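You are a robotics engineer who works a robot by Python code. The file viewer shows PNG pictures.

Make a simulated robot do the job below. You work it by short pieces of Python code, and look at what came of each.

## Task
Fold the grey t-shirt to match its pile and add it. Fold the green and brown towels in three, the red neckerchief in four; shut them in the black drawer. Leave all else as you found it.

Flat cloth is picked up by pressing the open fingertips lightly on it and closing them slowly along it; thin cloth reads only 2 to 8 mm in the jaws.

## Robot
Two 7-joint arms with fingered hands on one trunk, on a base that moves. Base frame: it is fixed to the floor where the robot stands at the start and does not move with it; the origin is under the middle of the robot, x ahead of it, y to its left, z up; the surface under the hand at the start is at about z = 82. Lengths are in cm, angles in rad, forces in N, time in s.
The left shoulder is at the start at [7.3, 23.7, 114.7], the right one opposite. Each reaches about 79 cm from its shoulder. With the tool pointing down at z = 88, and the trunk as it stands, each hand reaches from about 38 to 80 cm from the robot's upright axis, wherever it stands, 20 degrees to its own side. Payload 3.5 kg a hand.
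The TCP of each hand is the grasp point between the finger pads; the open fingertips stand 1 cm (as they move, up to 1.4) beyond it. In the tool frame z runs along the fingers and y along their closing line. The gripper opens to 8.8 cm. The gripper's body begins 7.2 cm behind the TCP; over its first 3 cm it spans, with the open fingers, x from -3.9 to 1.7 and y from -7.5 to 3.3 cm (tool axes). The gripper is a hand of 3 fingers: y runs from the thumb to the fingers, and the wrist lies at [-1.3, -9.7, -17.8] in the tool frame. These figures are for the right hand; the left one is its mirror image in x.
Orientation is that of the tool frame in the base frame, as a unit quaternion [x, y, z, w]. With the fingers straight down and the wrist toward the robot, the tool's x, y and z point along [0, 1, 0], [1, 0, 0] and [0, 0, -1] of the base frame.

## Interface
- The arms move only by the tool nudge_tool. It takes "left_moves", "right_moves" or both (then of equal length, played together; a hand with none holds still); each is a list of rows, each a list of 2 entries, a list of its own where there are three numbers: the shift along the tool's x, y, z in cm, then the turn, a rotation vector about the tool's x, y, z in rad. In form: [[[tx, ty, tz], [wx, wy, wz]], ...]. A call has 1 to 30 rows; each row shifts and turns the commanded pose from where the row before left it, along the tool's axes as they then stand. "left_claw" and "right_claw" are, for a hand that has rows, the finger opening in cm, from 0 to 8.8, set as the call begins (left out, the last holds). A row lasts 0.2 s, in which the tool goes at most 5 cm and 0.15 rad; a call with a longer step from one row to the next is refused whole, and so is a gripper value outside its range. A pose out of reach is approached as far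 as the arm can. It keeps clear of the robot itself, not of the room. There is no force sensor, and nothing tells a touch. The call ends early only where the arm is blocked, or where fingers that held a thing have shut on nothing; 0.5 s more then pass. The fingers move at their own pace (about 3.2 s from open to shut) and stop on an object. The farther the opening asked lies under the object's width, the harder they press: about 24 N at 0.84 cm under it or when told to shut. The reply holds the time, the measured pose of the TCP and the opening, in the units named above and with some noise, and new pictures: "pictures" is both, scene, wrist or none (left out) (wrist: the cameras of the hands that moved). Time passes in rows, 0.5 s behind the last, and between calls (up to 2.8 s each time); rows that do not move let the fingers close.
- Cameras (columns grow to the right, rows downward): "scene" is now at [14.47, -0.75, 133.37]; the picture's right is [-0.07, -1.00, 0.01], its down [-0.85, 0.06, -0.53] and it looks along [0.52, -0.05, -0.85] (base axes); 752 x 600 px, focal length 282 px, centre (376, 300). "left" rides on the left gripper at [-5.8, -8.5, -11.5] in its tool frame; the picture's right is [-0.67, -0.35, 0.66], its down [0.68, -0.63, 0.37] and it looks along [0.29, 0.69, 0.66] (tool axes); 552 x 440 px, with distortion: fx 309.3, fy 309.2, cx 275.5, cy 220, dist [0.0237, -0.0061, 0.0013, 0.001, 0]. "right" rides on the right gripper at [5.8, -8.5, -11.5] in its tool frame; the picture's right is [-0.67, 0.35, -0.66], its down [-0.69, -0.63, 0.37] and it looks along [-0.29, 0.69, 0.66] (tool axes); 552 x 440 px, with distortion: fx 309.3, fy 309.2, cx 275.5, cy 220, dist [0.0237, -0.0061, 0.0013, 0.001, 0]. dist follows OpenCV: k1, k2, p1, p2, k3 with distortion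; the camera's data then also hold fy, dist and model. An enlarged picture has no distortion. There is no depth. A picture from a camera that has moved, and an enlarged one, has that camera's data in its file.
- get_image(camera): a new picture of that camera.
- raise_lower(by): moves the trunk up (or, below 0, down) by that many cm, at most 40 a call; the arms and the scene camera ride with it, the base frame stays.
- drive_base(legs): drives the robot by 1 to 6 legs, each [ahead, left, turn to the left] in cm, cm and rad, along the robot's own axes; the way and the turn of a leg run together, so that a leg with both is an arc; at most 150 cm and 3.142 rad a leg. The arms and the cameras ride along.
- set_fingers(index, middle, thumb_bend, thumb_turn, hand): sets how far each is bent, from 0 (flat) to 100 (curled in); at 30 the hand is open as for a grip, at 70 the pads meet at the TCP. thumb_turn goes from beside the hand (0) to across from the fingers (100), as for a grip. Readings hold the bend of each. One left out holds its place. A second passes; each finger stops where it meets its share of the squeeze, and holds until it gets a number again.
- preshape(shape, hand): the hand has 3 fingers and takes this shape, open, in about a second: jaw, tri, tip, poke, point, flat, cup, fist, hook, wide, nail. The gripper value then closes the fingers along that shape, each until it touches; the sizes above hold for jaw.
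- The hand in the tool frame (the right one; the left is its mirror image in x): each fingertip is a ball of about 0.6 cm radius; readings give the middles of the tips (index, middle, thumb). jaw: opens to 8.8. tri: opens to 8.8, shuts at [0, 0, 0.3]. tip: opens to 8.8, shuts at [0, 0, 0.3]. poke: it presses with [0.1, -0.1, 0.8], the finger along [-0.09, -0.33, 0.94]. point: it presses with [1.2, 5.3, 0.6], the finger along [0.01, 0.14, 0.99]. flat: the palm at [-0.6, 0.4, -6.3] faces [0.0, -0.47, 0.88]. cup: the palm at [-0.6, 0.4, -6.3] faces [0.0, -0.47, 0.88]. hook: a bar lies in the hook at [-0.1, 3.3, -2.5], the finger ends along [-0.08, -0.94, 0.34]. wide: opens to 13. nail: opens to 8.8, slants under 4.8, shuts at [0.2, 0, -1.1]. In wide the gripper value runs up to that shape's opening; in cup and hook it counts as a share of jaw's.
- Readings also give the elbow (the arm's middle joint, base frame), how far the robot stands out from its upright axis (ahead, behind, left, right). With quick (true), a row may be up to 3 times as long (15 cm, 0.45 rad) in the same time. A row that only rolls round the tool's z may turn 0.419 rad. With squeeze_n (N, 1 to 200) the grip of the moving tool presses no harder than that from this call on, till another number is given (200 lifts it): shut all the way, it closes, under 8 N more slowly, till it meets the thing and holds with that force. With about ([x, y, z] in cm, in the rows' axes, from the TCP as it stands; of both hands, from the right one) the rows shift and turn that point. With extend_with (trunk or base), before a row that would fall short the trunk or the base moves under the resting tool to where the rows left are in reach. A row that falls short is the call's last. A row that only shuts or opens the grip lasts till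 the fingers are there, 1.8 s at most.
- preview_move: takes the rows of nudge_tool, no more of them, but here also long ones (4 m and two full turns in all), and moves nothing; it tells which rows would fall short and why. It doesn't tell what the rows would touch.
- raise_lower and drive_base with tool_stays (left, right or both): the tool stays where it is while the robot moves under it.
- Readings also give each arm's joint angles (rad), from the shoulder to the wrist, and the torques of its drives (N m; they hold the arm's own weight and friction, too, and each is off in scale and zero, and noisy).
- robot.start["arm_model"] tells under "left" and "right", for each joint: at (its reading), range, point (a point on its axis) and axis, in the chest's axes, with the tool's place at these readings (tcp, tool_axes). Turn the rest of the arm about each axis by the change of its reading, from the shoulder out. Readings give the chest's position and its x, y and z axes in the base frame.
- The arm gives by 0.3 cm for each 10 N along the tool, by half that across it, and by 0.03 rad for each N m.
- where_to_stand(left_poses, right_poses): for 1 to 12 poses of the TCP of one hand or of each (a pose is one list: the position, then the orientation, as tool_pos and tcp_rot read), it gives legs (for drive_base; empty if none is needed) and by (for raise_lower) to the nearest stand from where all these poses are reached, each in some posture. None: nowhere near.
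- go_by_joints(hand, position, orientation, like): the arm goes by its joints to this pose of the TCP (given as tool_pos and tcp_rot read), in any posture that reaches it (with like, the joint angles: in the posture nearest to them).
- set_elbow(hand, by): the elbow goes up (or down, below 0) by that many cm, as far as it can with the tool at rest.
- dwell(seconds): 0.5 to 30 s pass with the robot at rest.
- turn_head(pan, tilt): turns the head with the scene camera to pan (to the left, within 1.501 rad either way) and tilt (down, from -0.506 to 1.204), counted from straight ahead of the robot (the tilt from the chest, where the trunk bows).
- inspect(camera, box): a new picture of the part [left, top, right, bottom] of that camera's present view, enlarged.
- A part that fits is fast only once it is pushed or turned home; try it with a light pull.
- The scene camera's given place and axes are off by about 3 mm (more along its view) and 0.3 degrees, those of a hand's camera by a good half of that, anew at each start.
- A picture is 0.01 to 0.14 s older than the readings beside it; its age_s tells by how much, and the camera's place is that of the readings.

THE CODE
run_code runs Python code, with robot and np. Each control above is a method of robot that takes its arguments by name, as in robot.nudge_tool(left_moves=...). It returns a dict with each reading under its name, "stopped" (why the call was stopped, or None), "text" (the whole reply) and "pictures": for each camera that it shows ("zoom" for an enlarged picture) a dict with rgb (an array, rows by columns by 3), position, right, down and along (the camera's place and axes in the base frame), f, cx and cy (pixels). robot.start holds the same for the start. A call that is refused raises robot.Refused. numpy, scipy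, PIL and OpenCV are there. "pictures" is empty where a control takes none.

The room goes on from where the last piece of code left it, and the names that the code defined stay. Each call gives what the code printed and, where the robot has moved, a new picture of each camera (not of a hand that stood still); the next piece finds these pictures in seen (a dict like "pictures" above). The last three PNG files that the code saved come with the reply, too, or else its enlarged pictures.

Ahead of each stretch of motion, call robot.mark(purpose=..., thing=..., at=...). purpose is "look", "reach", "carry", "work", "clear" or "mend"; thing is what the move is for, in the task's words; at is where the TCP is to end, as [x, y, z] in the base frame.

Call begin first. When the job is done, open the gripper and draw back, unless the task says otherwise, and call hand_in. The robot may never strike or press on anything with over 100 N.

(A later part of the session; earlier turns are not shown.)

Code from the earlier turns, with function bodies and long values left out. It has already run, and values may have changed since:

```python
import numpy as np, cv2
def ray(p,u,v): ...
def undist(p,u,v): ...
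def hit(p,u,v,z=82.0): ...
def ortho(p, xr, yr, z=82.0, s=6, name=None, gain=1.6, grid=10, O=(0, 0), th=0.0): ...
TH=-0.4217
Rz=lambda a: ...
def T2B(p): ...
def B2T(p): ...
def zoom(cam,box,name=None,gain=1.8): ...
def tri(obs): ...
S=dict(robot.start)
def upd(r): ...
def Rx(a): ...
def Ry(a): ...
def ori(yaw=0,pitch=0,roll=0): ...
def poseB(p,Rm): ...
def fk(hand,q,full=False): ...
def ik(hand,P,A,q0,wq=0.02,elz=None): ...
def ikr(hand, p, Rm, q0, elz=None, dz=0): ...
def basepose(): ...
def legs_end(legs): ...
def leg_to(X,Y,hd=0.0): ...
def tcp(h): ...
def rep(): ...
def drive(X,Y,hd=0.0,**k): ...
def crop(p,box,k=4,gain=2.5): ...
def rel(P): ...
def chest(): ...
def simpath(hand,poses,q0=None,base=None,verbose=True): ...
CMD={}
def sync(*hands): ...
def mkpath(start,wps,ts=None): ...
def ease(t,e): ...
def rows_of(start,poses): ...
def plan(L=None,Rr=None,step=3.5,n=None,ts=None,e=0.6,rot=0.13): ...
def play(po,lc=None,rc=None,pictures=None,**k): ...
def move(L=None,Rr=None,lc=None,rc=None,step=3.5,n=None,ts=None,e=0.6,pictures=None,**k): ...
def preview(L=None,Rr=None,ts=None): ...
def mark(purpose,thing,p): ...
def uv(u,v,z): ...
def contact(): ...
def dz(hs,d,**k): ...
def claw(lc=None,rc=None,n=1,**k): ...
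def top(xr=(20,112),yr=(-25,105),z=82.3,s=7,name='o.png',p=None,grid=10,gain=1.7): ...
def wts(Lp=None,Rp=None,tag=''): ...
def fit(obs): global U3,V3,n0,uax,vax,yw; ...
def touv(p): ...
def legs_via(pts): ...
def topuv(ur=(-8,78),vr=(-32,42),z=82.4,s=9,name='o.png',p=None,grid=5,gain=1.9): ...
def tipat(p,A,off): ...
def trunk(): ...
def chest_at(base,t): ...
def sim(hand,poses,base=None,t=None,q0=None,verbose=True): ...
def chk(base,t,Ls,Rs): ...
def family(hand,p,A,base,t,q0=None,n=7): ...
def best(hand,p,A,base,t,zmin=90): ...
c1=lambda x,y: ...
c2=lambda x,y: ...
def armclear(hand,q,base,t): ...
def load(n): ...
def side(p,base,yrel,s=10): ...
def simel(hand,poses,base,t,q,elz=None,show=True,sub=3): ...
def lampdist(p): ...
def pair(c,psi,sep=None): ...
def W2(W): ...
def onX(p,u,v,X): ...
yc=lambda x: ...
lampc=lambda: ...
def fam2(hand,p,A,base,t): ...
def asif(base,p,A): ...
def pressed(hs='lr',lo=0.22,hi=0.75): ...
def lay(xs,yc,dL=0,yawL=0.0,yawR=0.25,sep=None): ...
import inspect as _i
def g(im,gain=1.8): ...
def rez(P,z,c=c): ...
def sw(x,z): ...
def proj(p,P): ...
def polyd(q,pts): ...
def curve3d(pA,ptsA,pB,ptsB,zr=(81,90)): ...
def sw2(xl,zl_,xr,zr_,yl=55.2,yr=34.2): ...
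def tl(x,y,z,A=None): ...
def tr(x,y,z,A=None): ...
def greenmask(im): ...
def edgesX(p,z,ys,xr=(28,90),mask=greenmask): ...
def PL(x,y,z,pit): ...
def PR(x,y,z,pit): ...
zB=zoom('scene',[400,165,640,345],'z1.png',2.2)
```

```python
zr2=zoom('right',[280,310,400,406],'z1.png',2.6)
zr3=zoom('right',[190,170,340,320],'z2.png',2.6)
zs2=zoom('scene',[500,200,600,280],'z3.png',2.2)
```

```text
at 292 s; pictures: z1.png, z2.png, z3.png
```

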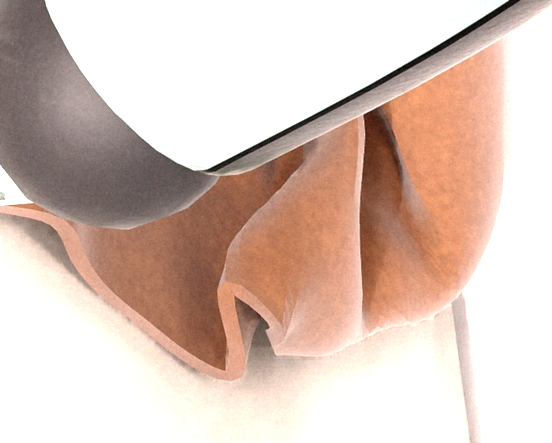

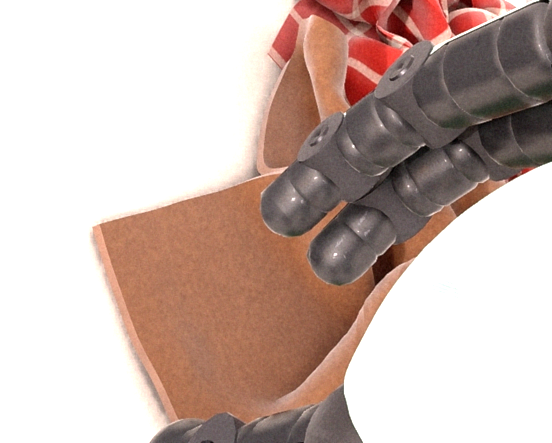

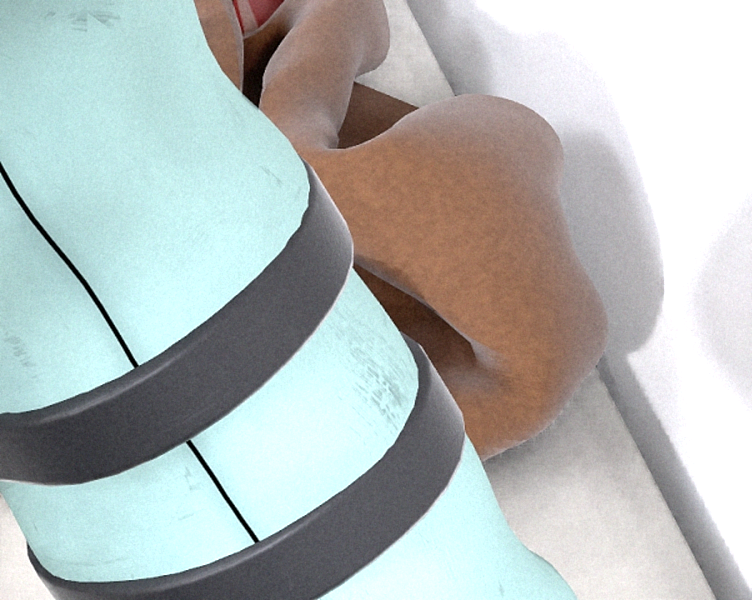

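```python
for z in (82.4,83.0):
    C=B2T(hit(zr3,94,227,z)); E2=B2T(hit(zr3,200,196,z)); E1=B2T(hit(zr3,150,385,z))
    print(z,C.round(1),E2.round(1),E1.round(1), np.arctan2(*(E2-C)[1::-1]).round(2), np.arctan2(*(E1-C)[1::-1]).round(2))
C=B2T(hit(zr3,94,227,82.5)); e2=B2T(hit(zr3,200,196,82.5))-C; e2/=np.linalg.norm(e2); e1=B2T(hit(zr3,150,385,82.5))-C; e1/=np.linalg.norm(e1)
yaw=np.arctan2(e2[1],e2[0]); G=C+3.6*e2+2.4*e1; G[2]=82.8; print(G,yaw)
AG=ori(yaw,0.03)
preview(None,[(G+[-2,2,6],AG),(G,AG),(G+[-3,6,12],ori(yaw+.2,.2)),([58,12,112],ori(-0.2,.5))])
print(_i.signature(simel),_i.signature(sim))
```

```text
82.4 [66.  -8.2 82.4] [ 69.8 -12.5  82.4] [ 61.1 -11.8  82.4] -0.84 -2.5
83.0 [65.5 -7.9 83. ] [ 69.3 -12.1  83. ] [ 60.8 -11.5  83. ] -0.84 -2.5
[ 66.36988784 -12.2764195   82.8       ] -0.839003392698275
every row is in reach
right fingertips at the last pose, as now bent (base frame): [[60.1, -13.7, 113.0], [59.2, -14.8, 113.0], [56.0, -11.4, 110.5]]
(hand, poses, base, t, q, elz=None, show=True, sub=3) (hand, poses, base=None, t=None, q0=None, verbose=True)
at 292 s; pictures: scene
```

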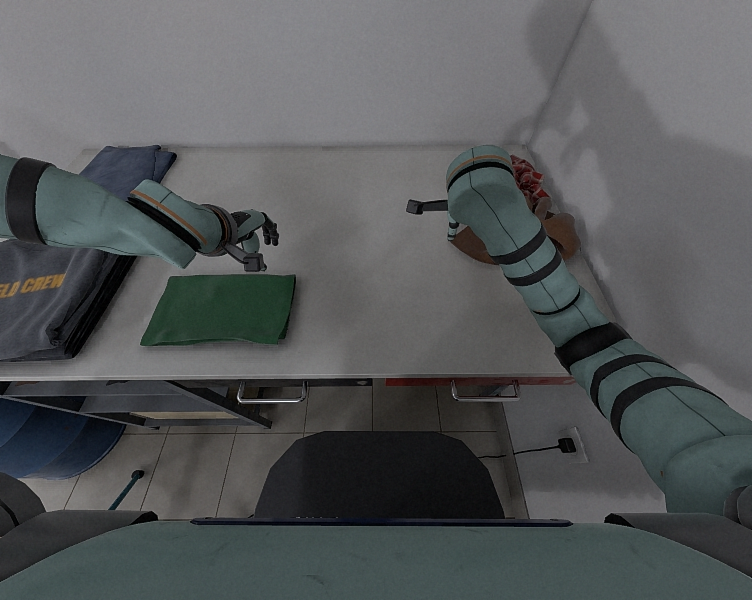

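```python
G=np.array([66.4,-12.4,82.8])
mark('reach','brown towel',G)
move(None,[(G+[-3,2.5,9],ori(-0.7,0.05)),(G+[0,0,3.5],AG)],rc=4.0,step=3)
rep()
zr=zoom('right',[100,130,400,410],'z3.png',2.4)
```

```text
t 295.1 base [ 9.8400e-01  1.0656e+01 -4.0000e-03] stopped None trunk [-25.1, 20.3]
left [46.97 29.95 99.04] y [ 0.98 -0.15  0.1 ] z [ 0.1  -0.01 -0.99] gap 4.06 elbow [ 26.  55. 131.] q [2.03, 1.328, -2.1, 2.346, 0.976, -1.019, 1.974]
right [ 66.39 -12.3   86.35] y [ 0.67 -0.74  0.03] z [ 0.02 -0.02 -1.  ] gap 3.94 elbow [ 32. -18. 102.] q [1.028, 0.387, -0.559, 1.061, 0.709, -1.871, 1.93]
at 295 s; pictures: scene, right, z3.png
```

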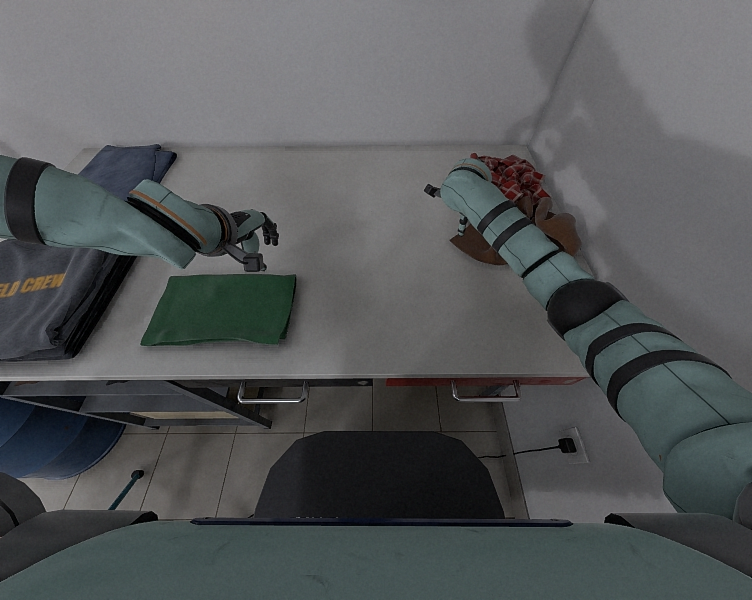

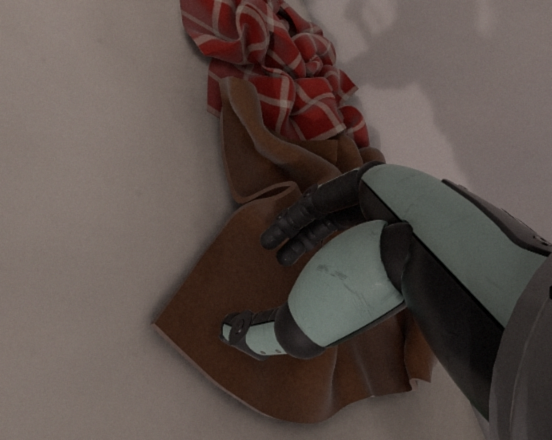

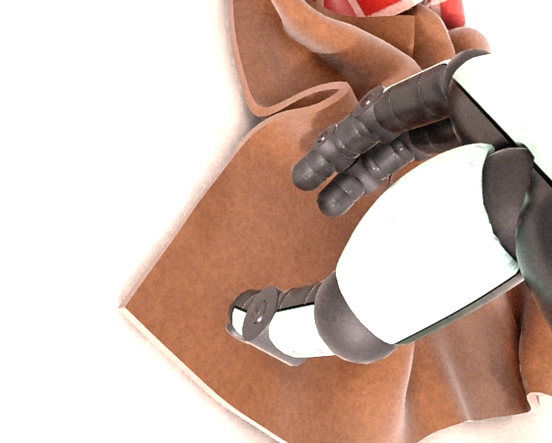

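```python
print(B2T(hit(zr,120,306,82.5)).round(1))
move(None,[(G,AG)],step=1.3)
contact(); pressed('r')
claw(None,0)
print(S['right_fingertips'])
zr=zoom('right',[100,130,400,410],'z3.png',2.4)
```

```text
[65.9 -8.3 82.5]
left dz [-0.08  0.13  0.01] z 99.07 gap 4.06 tips [[-0.5, 2.62, 0.25], [0.99, 2.58, 0.32], [0.0, -2.65, 0.23]] tq [11.42, -0.8, 5.14, -1.75, -0.2, -0.11, -0.06]
right dz [-0.07  0.17  0.42] z 83.22 gap 3.94 tips [[0.47, 2.57, 0.33], [-0.88, 2.64, 0.26], [-0.12, -2.61, 0.28]] tq [13.25, 2.25, 3.21, 1.28, 0.58, -0.03, -0.1]
[[0.49, 0.19, 0.26], [-0.65, 0.37, 0.37], [0.18, -1.14, 0.35]]
at 299 s; pictures: scene, right, z3.png
```

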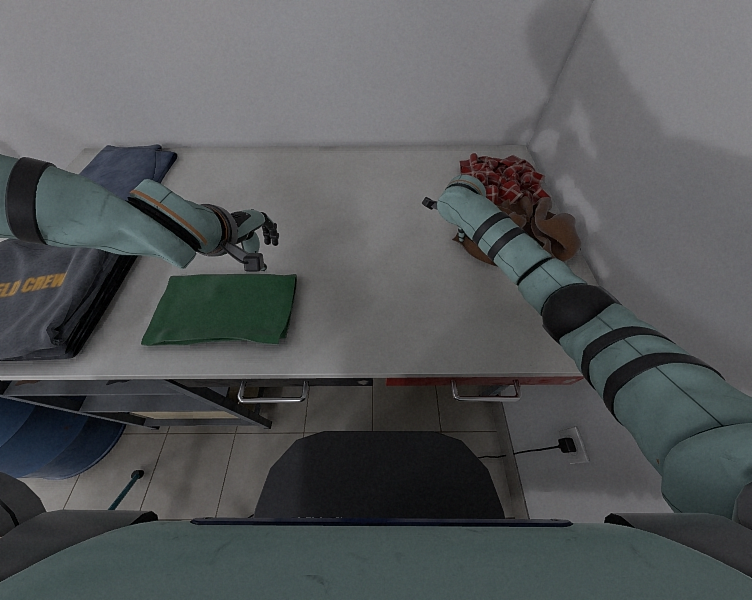

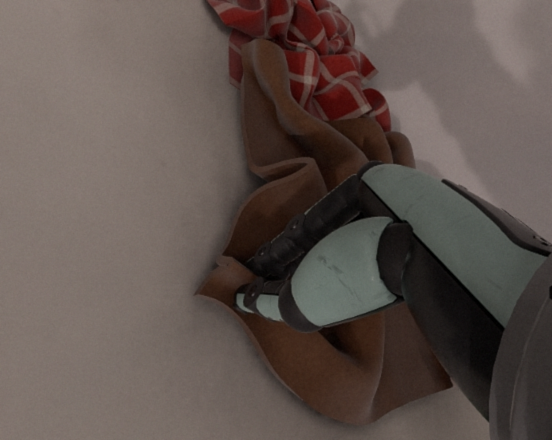

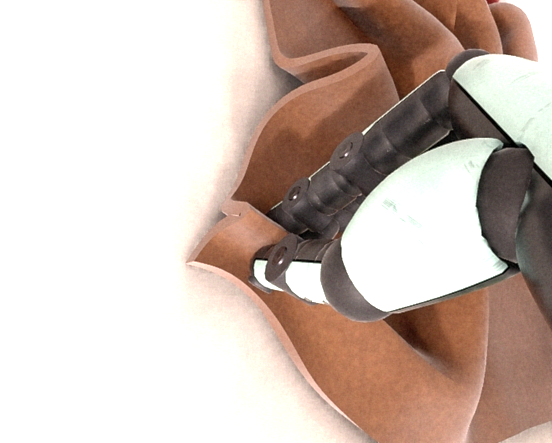

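```python
mark('carry','brown towel',[61,12,106])
move([([47,36,101],ori(-0.5,0.2))],[([65.3,-9,88],ori(-0.8,0.1)),([63,1,98],ori(-0.55,0.25)),([61,12,106],ori(-0.3,0.45))],step=2.8)
rep()
zs=zoom('scene',[330,110,600,325],'z1.png',2.0)
```

```text
t 302.8 base [ 9.8400e-01  1.0656e+01 -4.0000e-03] stopped None trunk [-25.1, 20.3]
left [ 47.01  36.11 100.96] y [ 0.86 -0.47  0.2 ] z [ 0.18 -0.1  -0.98] gap 4.06 elbow [ 17.  61. 129.] q [1.998, 1.681, -2.135, 2.276, 1.009, -0.464, 1.086]
right [ 60.94  12.14 106.04] y [ 0.86 -0.27  0.43] z [ 0.41 -0.13 -0.9 ] gap 0.0 elbow [ 35.  -9. 106.] q [1.251, 0.127, -0.726, 1.494, 0.649, -2.239, 1.941]
at 303 s; pictures: scene, right, left, z1.png
```

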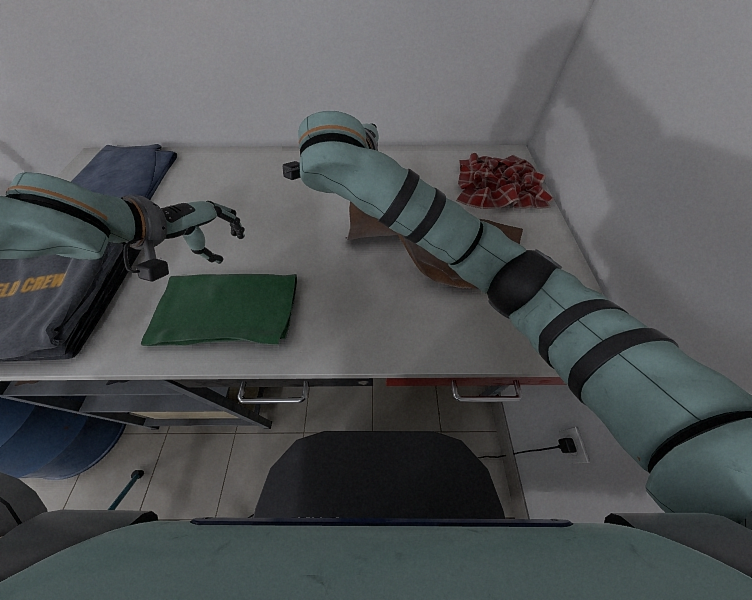

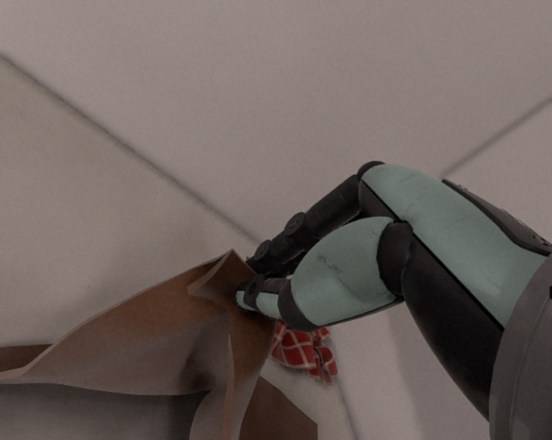

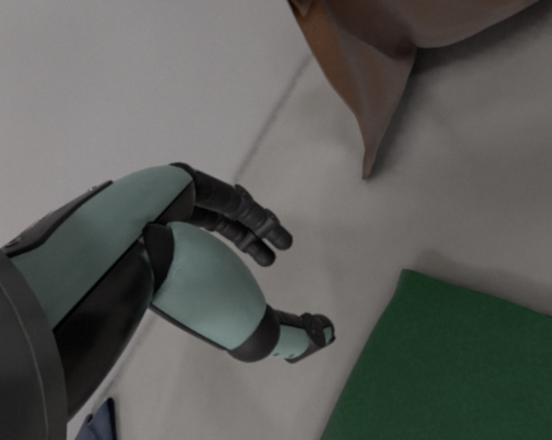

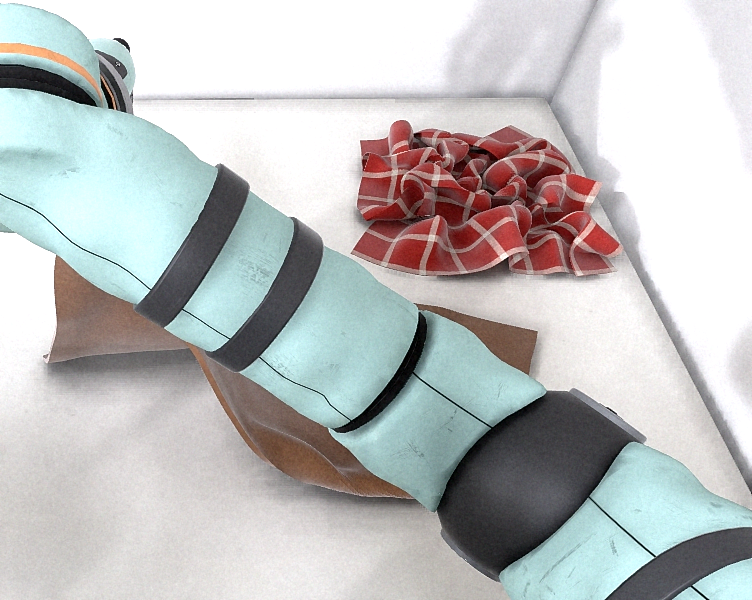

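```python
zs=zoom('scene',[320,170,440,266],'z1.png',2.0)
zl=zoom('left',[260,0,552,233],'z2.png',2.6)
zr=zoom('right',[0,200,350,440],'z3.png',2.4)
```

```text
at 303 s; pictures: z1.png, z2.png, z3.png
```

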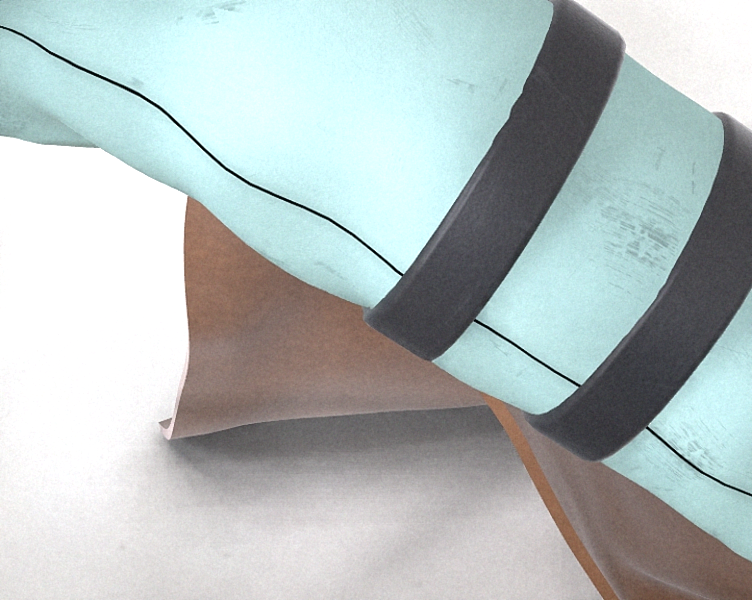

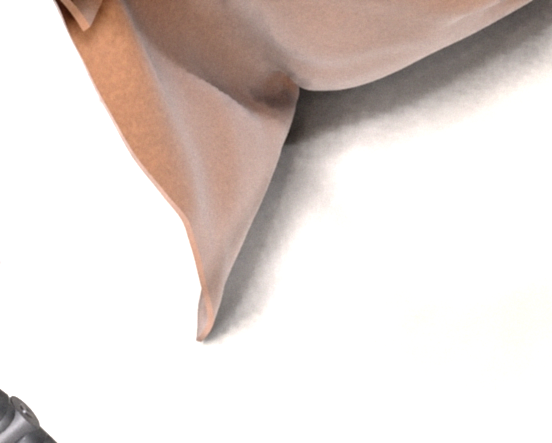

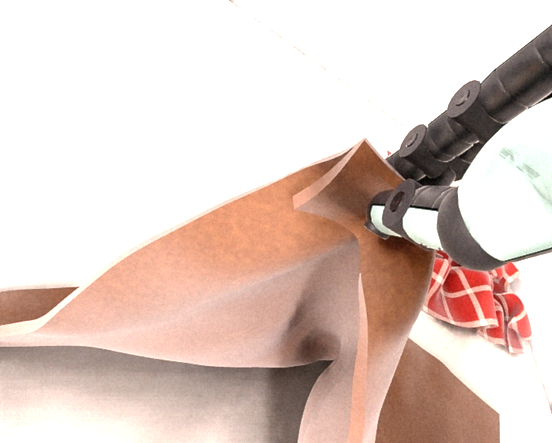

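```python
full=robot.get_image(camera='scene')['pictures']['scene']
def T3(*obs):
    r=tri(list(obs)); 
    return (B2T(r[0]).round(1),r[1]) if isinstance(r,tuple) else B2T(r).round(1)
print('fold',T3((zs,168,438),(zl,203,341)))
print('tip',B2T(hit(zs,158,422,82.5)).round(1), B2T(hit(zs,158,422,83.5)).round(1))
print('kink',T3((zs,188,345),(zl,187,222)))
print('cusp',T3((zs,490,404),(zl,298,90)))
print('C3',B2T(hit(full,522,228,82.4)).round(1),'far edge',B2T(hit(full,483,220,82.4)).round(1),'near',B2T(hit(full,470,287,82.4)).round(1),B2T(hit(full,430,280,82.4)).round(1))
print('R cam',[B2T(hit(zr,u,v,82.4)).round(1) for u,v in [(0,291),(75,288),(410,338),(500,412)]])
```

```text
fold [67.7 18.4 80.7]
tip [66.6 18.5 82.5] [65.7 18.4 83.5]
kink [62.2 16.4 91.3]
cusp [60.8  5.4 89.7]
C3 [ 70.1 -29.   82.4] far edge [ 73.2 -19.1  82.4] near [ 50.8 -11.5  82.4] [52.9 -2.3 82.4]
R cam [array([68.4, 16.8, 82.4]), array([69.7, 13.6, 82.4]), array([ 74.8, -15.9,  82.4]), array([ 70.4, -29.1,  82.4])]
at 303 s; pictures: none, as the robot has not moved
```

```python
print(ori(0.3,0.2).round(2)); print(ori(0,0,1.0).round(2))
from scipy.spatial.transform import Rotation as Rot
def Rx(a): return Rot.from_rotvec([a,0,0]).as_matrix()
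def Ry(a): return Rot.from_rotvec([0,a,0]).as_matrix()
def Rz(a): return Rot.from_rotvec([0,0,a]).as_matrix()
def ori2(tilt,yaw): return Ry(-tilt)@ori(yaw,0)
print(np.allclose(ori2(0.4,0),ori(0,0.4)))
AH=Rx(-1.25)@ori(0,0); print(AH.round(2))
preview([([52,33,100],Rx(-0.6)@ori(-0.2,0.1)),([58,27,97],AH),([60,15,95],AH)],[([60,11,114],ori(-0.3,0.6)),([59,10,121],ori(-0.3,0.75)),([59,10,121],ori(-0.3,0.75))])
```

```text
[[-0.3   0.94  0.19]
 [ 0.96  0.29  0.06]
 [ 0.    0.2  -0.98]]
[[ 0.    1.    0.  ]
 [ 0.54  0.    0.84]
 [ 0.84  0.   -0.54]]
True
[[ 0.    1.    0.  ]
 [ 0.32  0.   -0.95]
 [-0.95  0.   -0.32]]
every row is in reach
left fingertips at the last pose, as now bent (base frame): [[63.1, -12.2, 95.3], [63.2, -11.8, 93.9], [58.3, -9.8, 94.9]]
right fingertips at the last pose, as now bent (base frame): [[58.5, -14.8, 120.9], [57.8, -15.7, 121.1], [57.6, -14.4, 120.1]]
at 303 s; pictures: scene
```

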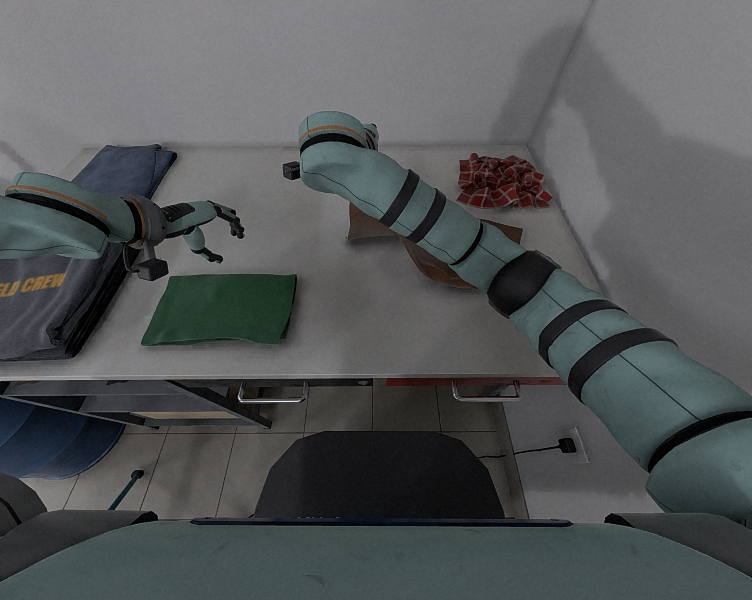

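```python
mark('reach','brown towel',[58,28,98])
move([([52,33,100],Rx(-0.6)@ori(-0.2,0.1)),([58,28,98],AH)],[([60,11,114],ori(-0.3,0.6)),([59,10,121],ori(-0.3,0.7))],lc=5.5,step=2.5)
rep()
zs=zoom('scene',[290,100,540,300],'z1.png',2.0)
```

```text
t 307.0 base [ 9.8400e-01  1.0656e+01 -4.0000e-03] stopped None trunk [-25.1, 20.3]
left [57.93 28.04 97.98] y [ 1. -0.  0.] z [-0.   -0.95 -0.32] gap 5.27 elbow [ 28.  56. 120.] q [1.459, 1.236, -1.874, 1.621, 0.948, 0.543, 1.691]
right [ 58.92  10.16 121.04] y [ 0.73 -0.22  0.65] z [ 0.62 -0.19 -0.76] gap 0.0 elbow [ 36.  -8. 111.] q [1.408, 0.157, -0.609, 1.669, 0.644, -2.45, 1.862]
at 307 s; pictures: scene, right, left, z1.png
```

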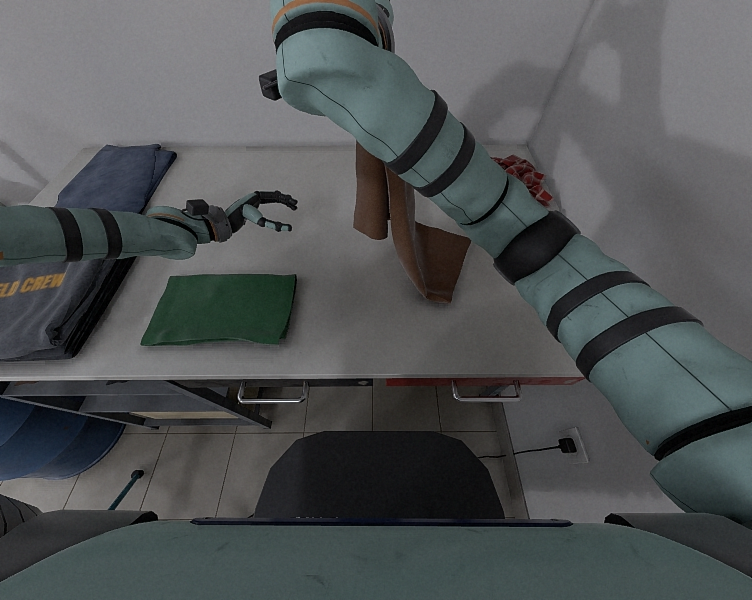

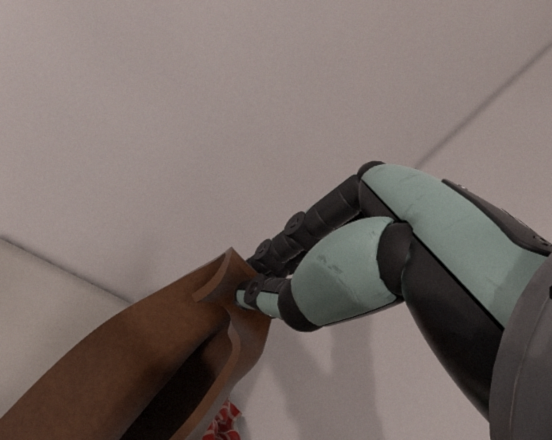

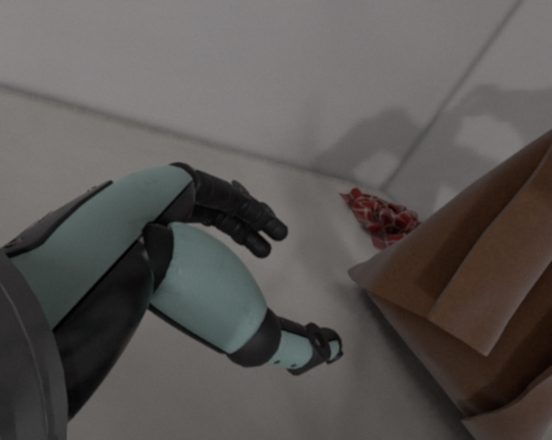

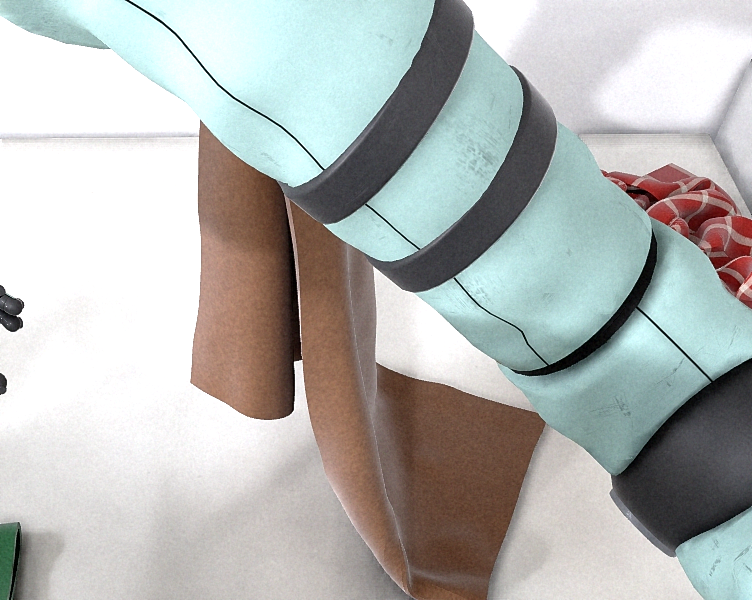

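```python
zl=zoom('left',[300,130,552,440],'z2.png',3.0)
print(zl['rgb'].shape)
```

```text
(443, 552, 3)
at 308 s; pictures: z2.png
```

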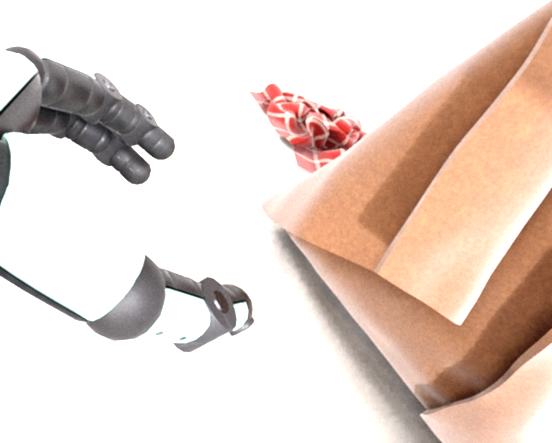

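```python
C4=T3((zs,191,382),(zl,377,272)); print('C4',C4)
ls=[(191,382),(220,400),(250,418),(275,418),(293,412)]
print('long',curve3d(zl,[(400,287),(430,305),(460,322)],zs,ls,zr=(88,100)))
ss=[(191,382),(197,320),(197,220),(200,130)]
print('short',curve3d(zl,[(400,230),(440,172),(490,105),(545,35)],zs,ss,zr=(90,112)))
print('far fold',B2T(hit(zl,264,207,82.4)))
```

```text
C4 [56.6 15.1 95.6]
long [[55.74, 13.88, 95.45, np.float64(0.2)], [55.42, 8.82, 93.65, np.float64(0.1)], [53.6, 10.95, 95.3, np.float64(0.0)]]
short [[57.38, 14.71, 97.85, np.float64(0.9)], [58.11, 14.4, 101.15, np.float64(0.0)], [58.66, 14.33, 104.75, np.float64(2.1)], [59.45, 13.4, 108.15, np.float64(9.7)]]
far fold [73.70838269  0.4392107  82.4       ]
at 308 s; pictures: none, as the robot has not moved
```

```python
C4=np.array([56.6,15.1,95.6]); d=np.array([-0.5,-0.85,-0.15]); d/=np.linalg.norm(d)
s=np.array([0.22,-0.1,0.96]); x=-(s-(s@d)*d); x/=np.linalg.norm(x); y=np.cross(d,x)
AC=np.stack([x,y,d],1); print(AC.round(2))
GC=C4+2.2*np.array([-0.59,-0.81,-0.05])+3.0*np.array([0.27,-0.12,0.955]); print(GC)
preview([(GC-6.5*d,AC),(GC,AC)],None)
mark('reach','brown towel',GC)
move([(GC-6.5*d,AC)],None,lc=4.2,step=2.5)
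rep()
zl=zoom('left',[150,100,502,400],'z2.png',3.0)
zs=zoom('scene',[290,130,440,260],'z1.png',2.0)
```

```text
[[-0.14  0.85 -0.5 ]
 [ 0.25 -0.46 -0.85]
 [-0.96 -0.24 -0.15]]
[56.112 12.958 98.355]
every row is in reach
left fingertips at the last pose, as now bent (base frame): [[58.2, -13.9, 97.9], [58.1, -13.5, 96.5], [54.3, -8.5, 99.1]]
t 309.6 base [ 9.8400e-01  1.0656e+01 -4.0000e-03] stopped None trunk [-25.1, 20.3]
left [59.35 18.54 99.31] y [ 0.85 -0.46 -0.24] z [-0.5  -0.85 -0.15] gap 4.12 elbow [ 36.  44. 119.] q [1.642, 0.752, -2.166, 1.018, 0.368, 1.225, 2.302]
right [ 58.92  10.15 121.05] y [ 0.73 -0.22  0.65] z [ 0.62 -0.19 -0.76] gap 0.0 elbow [ 36.  -8. 111.] q [1.408, 0.155, -0.607, 1.669, 0.642, -2.452, 1.862]
at 310 s; pictures: scene, left, z2.png, z1.png
```

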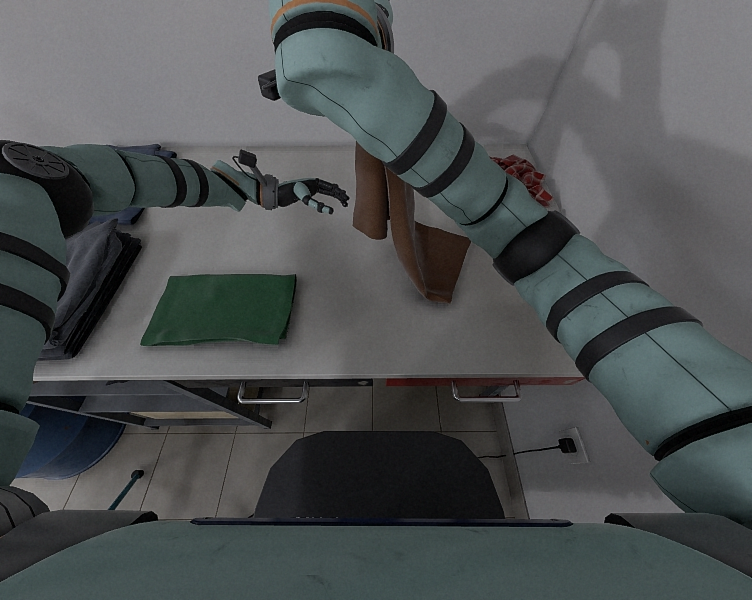

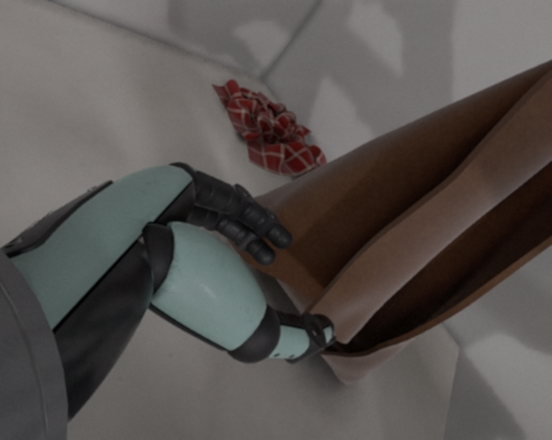

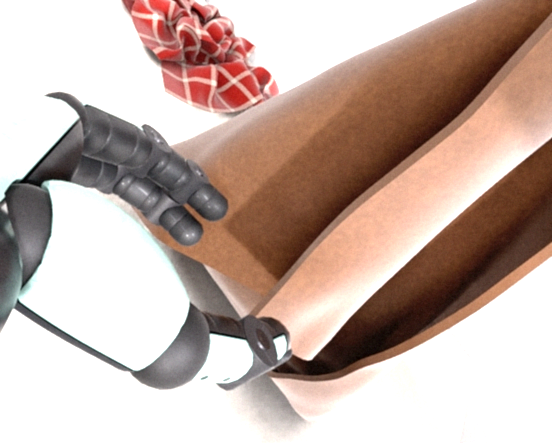

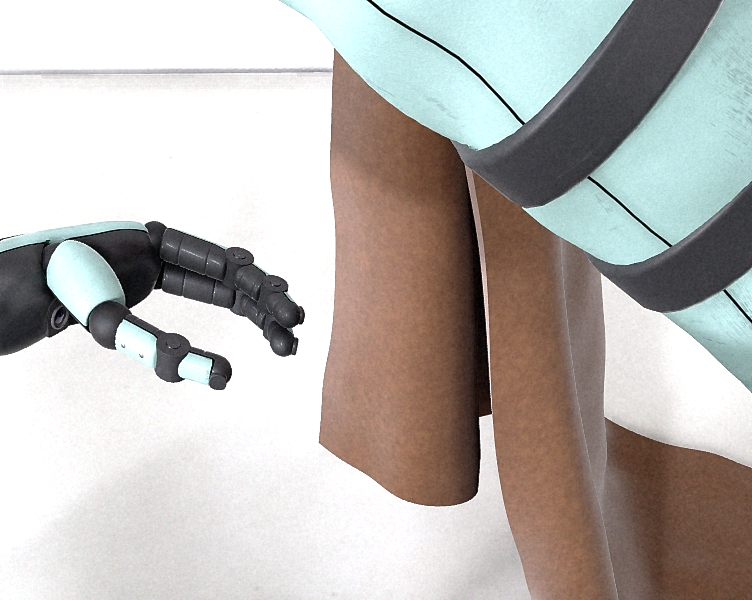

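```python
ss=[(319,442),(325,370),(334,300),(334,200),(331,150),(333,60)]
E=curve3d(zl,[(262,308),(285,275),(320,238),(370,190),(450,125)],zs,ss,zr=(90,112)); print(E)
for e in E: print((AC.T@(np.array(e[:3])-GC)).round(2))
print('proj C4',proj(zl,T2B(C4)).round(0))
```

```text
[[57.19, 15.07, 97.05, np.float64(0.6)], [57.82, 14.83, 98.7, np.float64(0.6)], [58.29, 14.48, 100.7, np.float64(0.4)], [58.75, 14.16, 103.25, np.float64(0.0)], [59.07, 14.2, 106.6, np.float64(5.3)]]
[ 1.63  0.27 -2.14]
[-0.1   0.51 -2.5 ]
[-2.17  0.59 -2.74]
[-4.75  0.51 -3.08]
[-8.   -0.05 -3.78]
proj C4 [245. 335.]
at 310 s; pictures: none, as the robot has not moved
```

```python
GC2=GC+0.4*AC[:,1]
move([(GC2,AC)],None,step=2.0)
claw(0,None)
print(S['left_fingertips'],S['left_finger_gap'])
zl=zoom('left',[150,130,452,400],'z2.png',3.0)
zs=zoom('scene',[290,130,440,260],'z1.png',2.0)
```

```text
[[-0.5, 0.22, 0.33], [0.96, 0.13, 0.56], [0.04, -0.82, 0.36]] 0.0
at 314 s; pictures: scene, left, z2.png, z1.png
```

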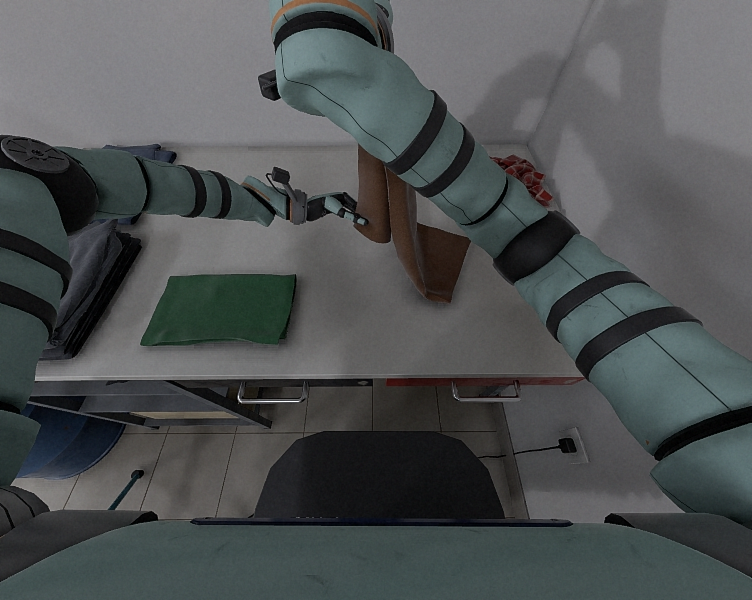

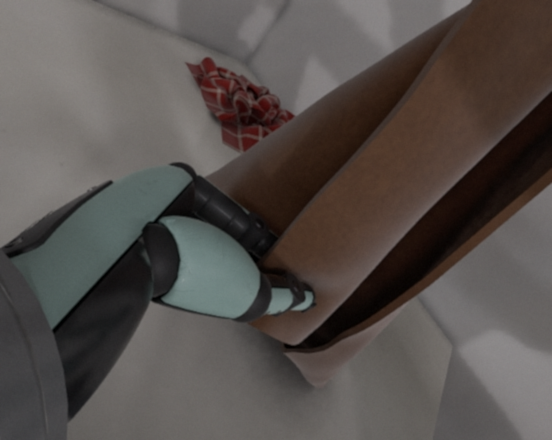

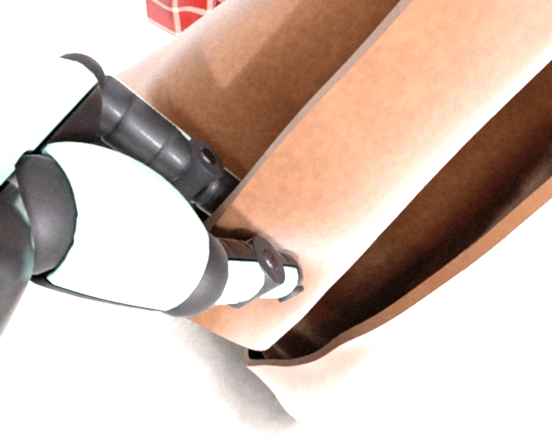

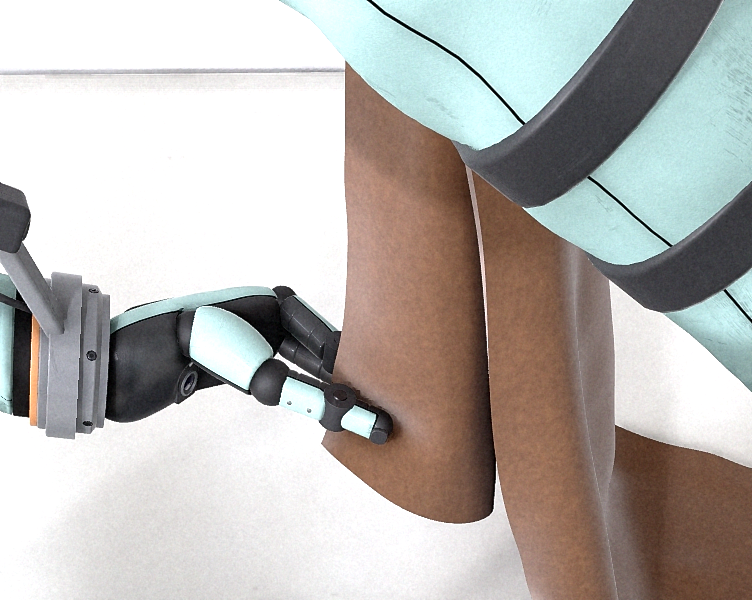

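```python
from scipy.spatial.transform import Slerp
def slerp(A,B,k): return Slerp([0,1],Rot.from_matrix(np.stack([A,B])))([k]).as_matrix()[0]
def OR_(t,roll=0.75,yaw=0.15): return Ry(-t)@Rx(roll)@ori(yaw,0)
def OL_(t): return ori2(t,0.0)
pR0,AR0=CMD['right'] if 'right' in CMD else CMD['r']; pL0,AL0=CMD['left'] if 'left' in CMD else CMD['l']
pR1=np.array([66.5,0.7,132.5]); rel0=pL0-pR0
WL=[];WR=[]
for k in (0.25,0.5,0.75,1.0):
    pr_=pR0+(pR1-pR0)*k
    u0=rel0/np.linalg.norm(rel0); om=np.arccos(u0@[0,1,0]); u=(np.sin((1-k)*om)*u0+np.sin(k*om)*np.array([0,1,0]))/np.sin(om)
    r=22.3-1.5*np.sin(np.pi*k)
    WL.append((pr_+r*u,slerp(AL0,OL_(0.8),k))); WR.append((pr_,slerp(AR0,OR_(0.7),k)))
    print(WL[-1][0].round(1),WR[-1][0].round(1))
layp=[(58,121,0.7),(48,110,0.5),(40,101,0.25),(39,98,0.0),(43,94,-0.3),(48,88,-0.65),(50,85.5,-0.8)]
LL=[(np.array([x,23,z]),OL_(t)) for x,z,t in layp]; LR=[(np.array([x,0.7,z]),OR_(t)) for x,z,t in layp]
preview(WL,WR)
preview([WL[-1]]+LL,[WR[-1]]+LR)
```

```text
[ 58.8  17.5 105.2] [ 60.9   7.7 123.9]
[ 61.2  20.9 113. ] [ 62.8   5.4 126.8]
[ 63.8  22.9 122.1] [ 64.6   3.  129.6]
[ 66.5  23.  132.5] [ 66.5   0.7 132.5]
every row is in reach
left fingertips at the last pose, as now bent (base frame): [[70.0, -6.9, 132.4], [70.7, -5.5, 132.2], [69.7, -6.0, 131.6]]
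right fingertips at the last pose, as now bent (base frame): [[61.3, -25.8, 132.8], [61.5, -27.0, 132.4], [60.4, -26.0, 131.7]]
left hand would fall short: row 8, 9, 10, 11, 12, 13, 14, 15, 16, 17, 18, 19, 20, 21, 22, 23, 24 (row 8: joint 3, 7 at its end (1 is at the shoulder); short by 1.3 cm and 0.105 rad; another posture of the arm reaches the last pose; with extend_with the robot looks for a place from which the rows are in reach)
left fingertips at the last pose, as now bent (base frame): [[54.7, 0.1, 85.1], [55.1, 1.6, 85.0], [54.3, 1.1, 85.7]]
right fingertips at the last pose, as now bent (base frame): [[46.4, -19.1, 85.4], [45.7, -19.9, 84.7], [45.2, -19.2, 86.1]]
at 315 s; pictures: scene
```

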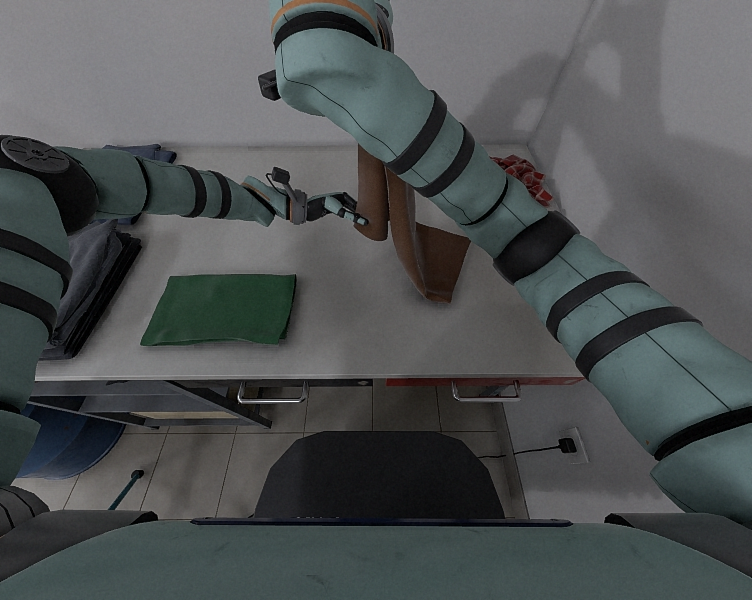

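```python
mark('carry','brown towel',[66.5,12,132.5])
move(WL,WR,step=2.6)
rep(); print(S['left_fingertips'],S['right_fingertips'])
zs=zoom('scene',[230,0,530,300],'z1.png',2.0)
```

```text
t 319.6 base [ 9.8400e-01  1.0656e+01 -4.0000e-03] stopped None trunk [-25.1, 20.3]
left [ 66.39  23.02 132.41] y [ 0.7  -0.01  0.72] z [ 0.72 -0.   -0.7 ] gap 0.0 elbow [ 25.  44. 142.] q [2.525, 0.969, -2.131, 1.651, 1.038, -0.93, 2.007]
right [ 66.46   0.8  132.46] y [0.69 0.11 0.72] z [ 0.47  0.68 -0.56] gap 0.0 elbow [ 35. -25. 115.] q [1.339, 0.717, -0.291, 1.475, 1.328, -0.965, 0.775]
[[-0.6, 0.16, 0.4], [0.96, 0.13, 0.56], [-0.01, -0.65, 0.4]] [[0.55, 0.28, 0.39], [-0.56, 0.33, 0.31], [0.24, -1.04, 0.3]]
at 320 s; pictures: scene, right, left, z1.png
```

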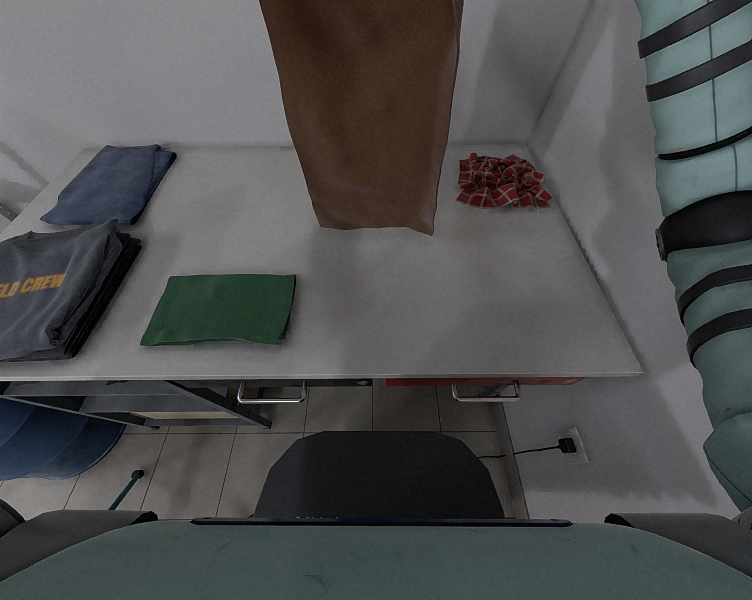

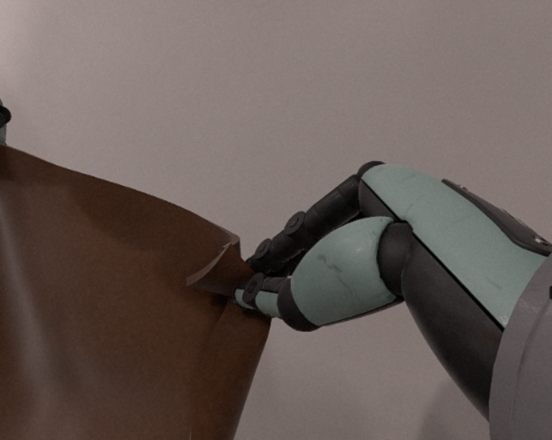

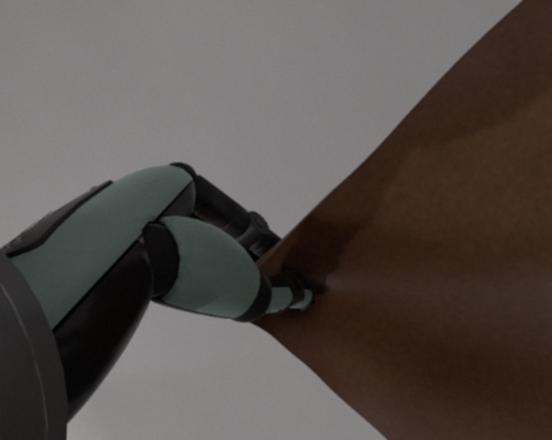

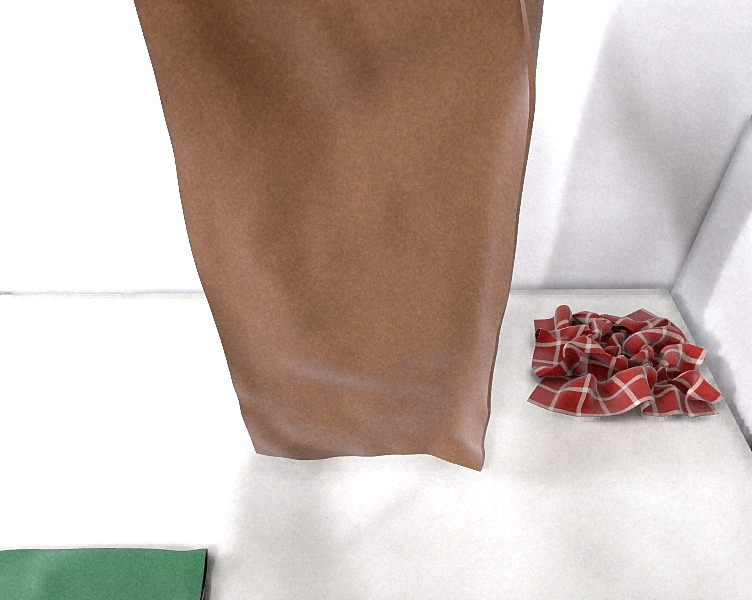

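```python
print([[B2T(hit(zs,u,v,z)).round(1).tolist() for u,v in [(256,453),(320,460),(428,454),(482,470)]] for z in (85,86)])
layp=[(69,129.5,0.8),(60,120,0.65),(50,110,0.45),(42,101.5,0.2),(38.5,96.5,0.0),(43.5,95,-0.25),(48.3,91.7,-0.5),(51,87.3,-0.7)]
rr=[(0.6,0.4),(0.4,0.8),(0.25,1.0),(0.25,1.0),(0.25,1.0),(0.25,1.0),(0.3,0.9),(0.35,0.8)]
tR=[0.7,0.5,0.3,0.1,0,-0.25,-0.5,-0.7]
LL=[(np.array([x,23,z]),OL_(t)) for x,z,t in layp]; LR=[(np.array([x,0.7,z]),OR_(t,r,y)) for (x,z,_),(r,y),t in zip(layp,rr,tR)]
preview(LL,LR)
for h,W in (('left',LL),('right',LR)):
    try: sim(h,W)
    except Exception as e: print(h,e)
```

```text
[[[68.1, 24.7, 85.0], [66.8, 16.4, 85.0], [67.8, 2.6, 85.0], [65.0, -4.1, 85.0]], [[67.1, 24.4, 86.0], [65.8, 16.3, 86.0], [66.8, 2.7, 86.0], [64.0, -3.8, 86.0]]]
Traceback (most recent call last):
  File "code146", line 6, in <module>
    preview(LL,LR)
    ~~~~~~~^^^^^^^
  File "code16", line 47, in preview
    po,rows=plan(L,Rr,n=None,ts=ts,step=4.9,e=0)
            ~~~~^^^^^^^^^^^^^^^^^^^^^^^^^^^^^^^^
  File "code16", line 25, in plan
    po={h:[f(ease((i+1)/N,e)) for i in range(N)] for h,f in fs.items()}
           ~^^^^^^^^^^^^^^^^^
  File "code16", line 14, in <lambda>
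    return lambda s:(f(np.clip(s,0,1)),g(np.clip(s,0,1)).as_matrix())
                                       ~^^^^^^^^^^^^^^^^
ValueError: Interpolation times must be within the range [0.0, 0.9999999999999998], both inclusive.
at 320 s; pictures: none, as the robot has not moved
```

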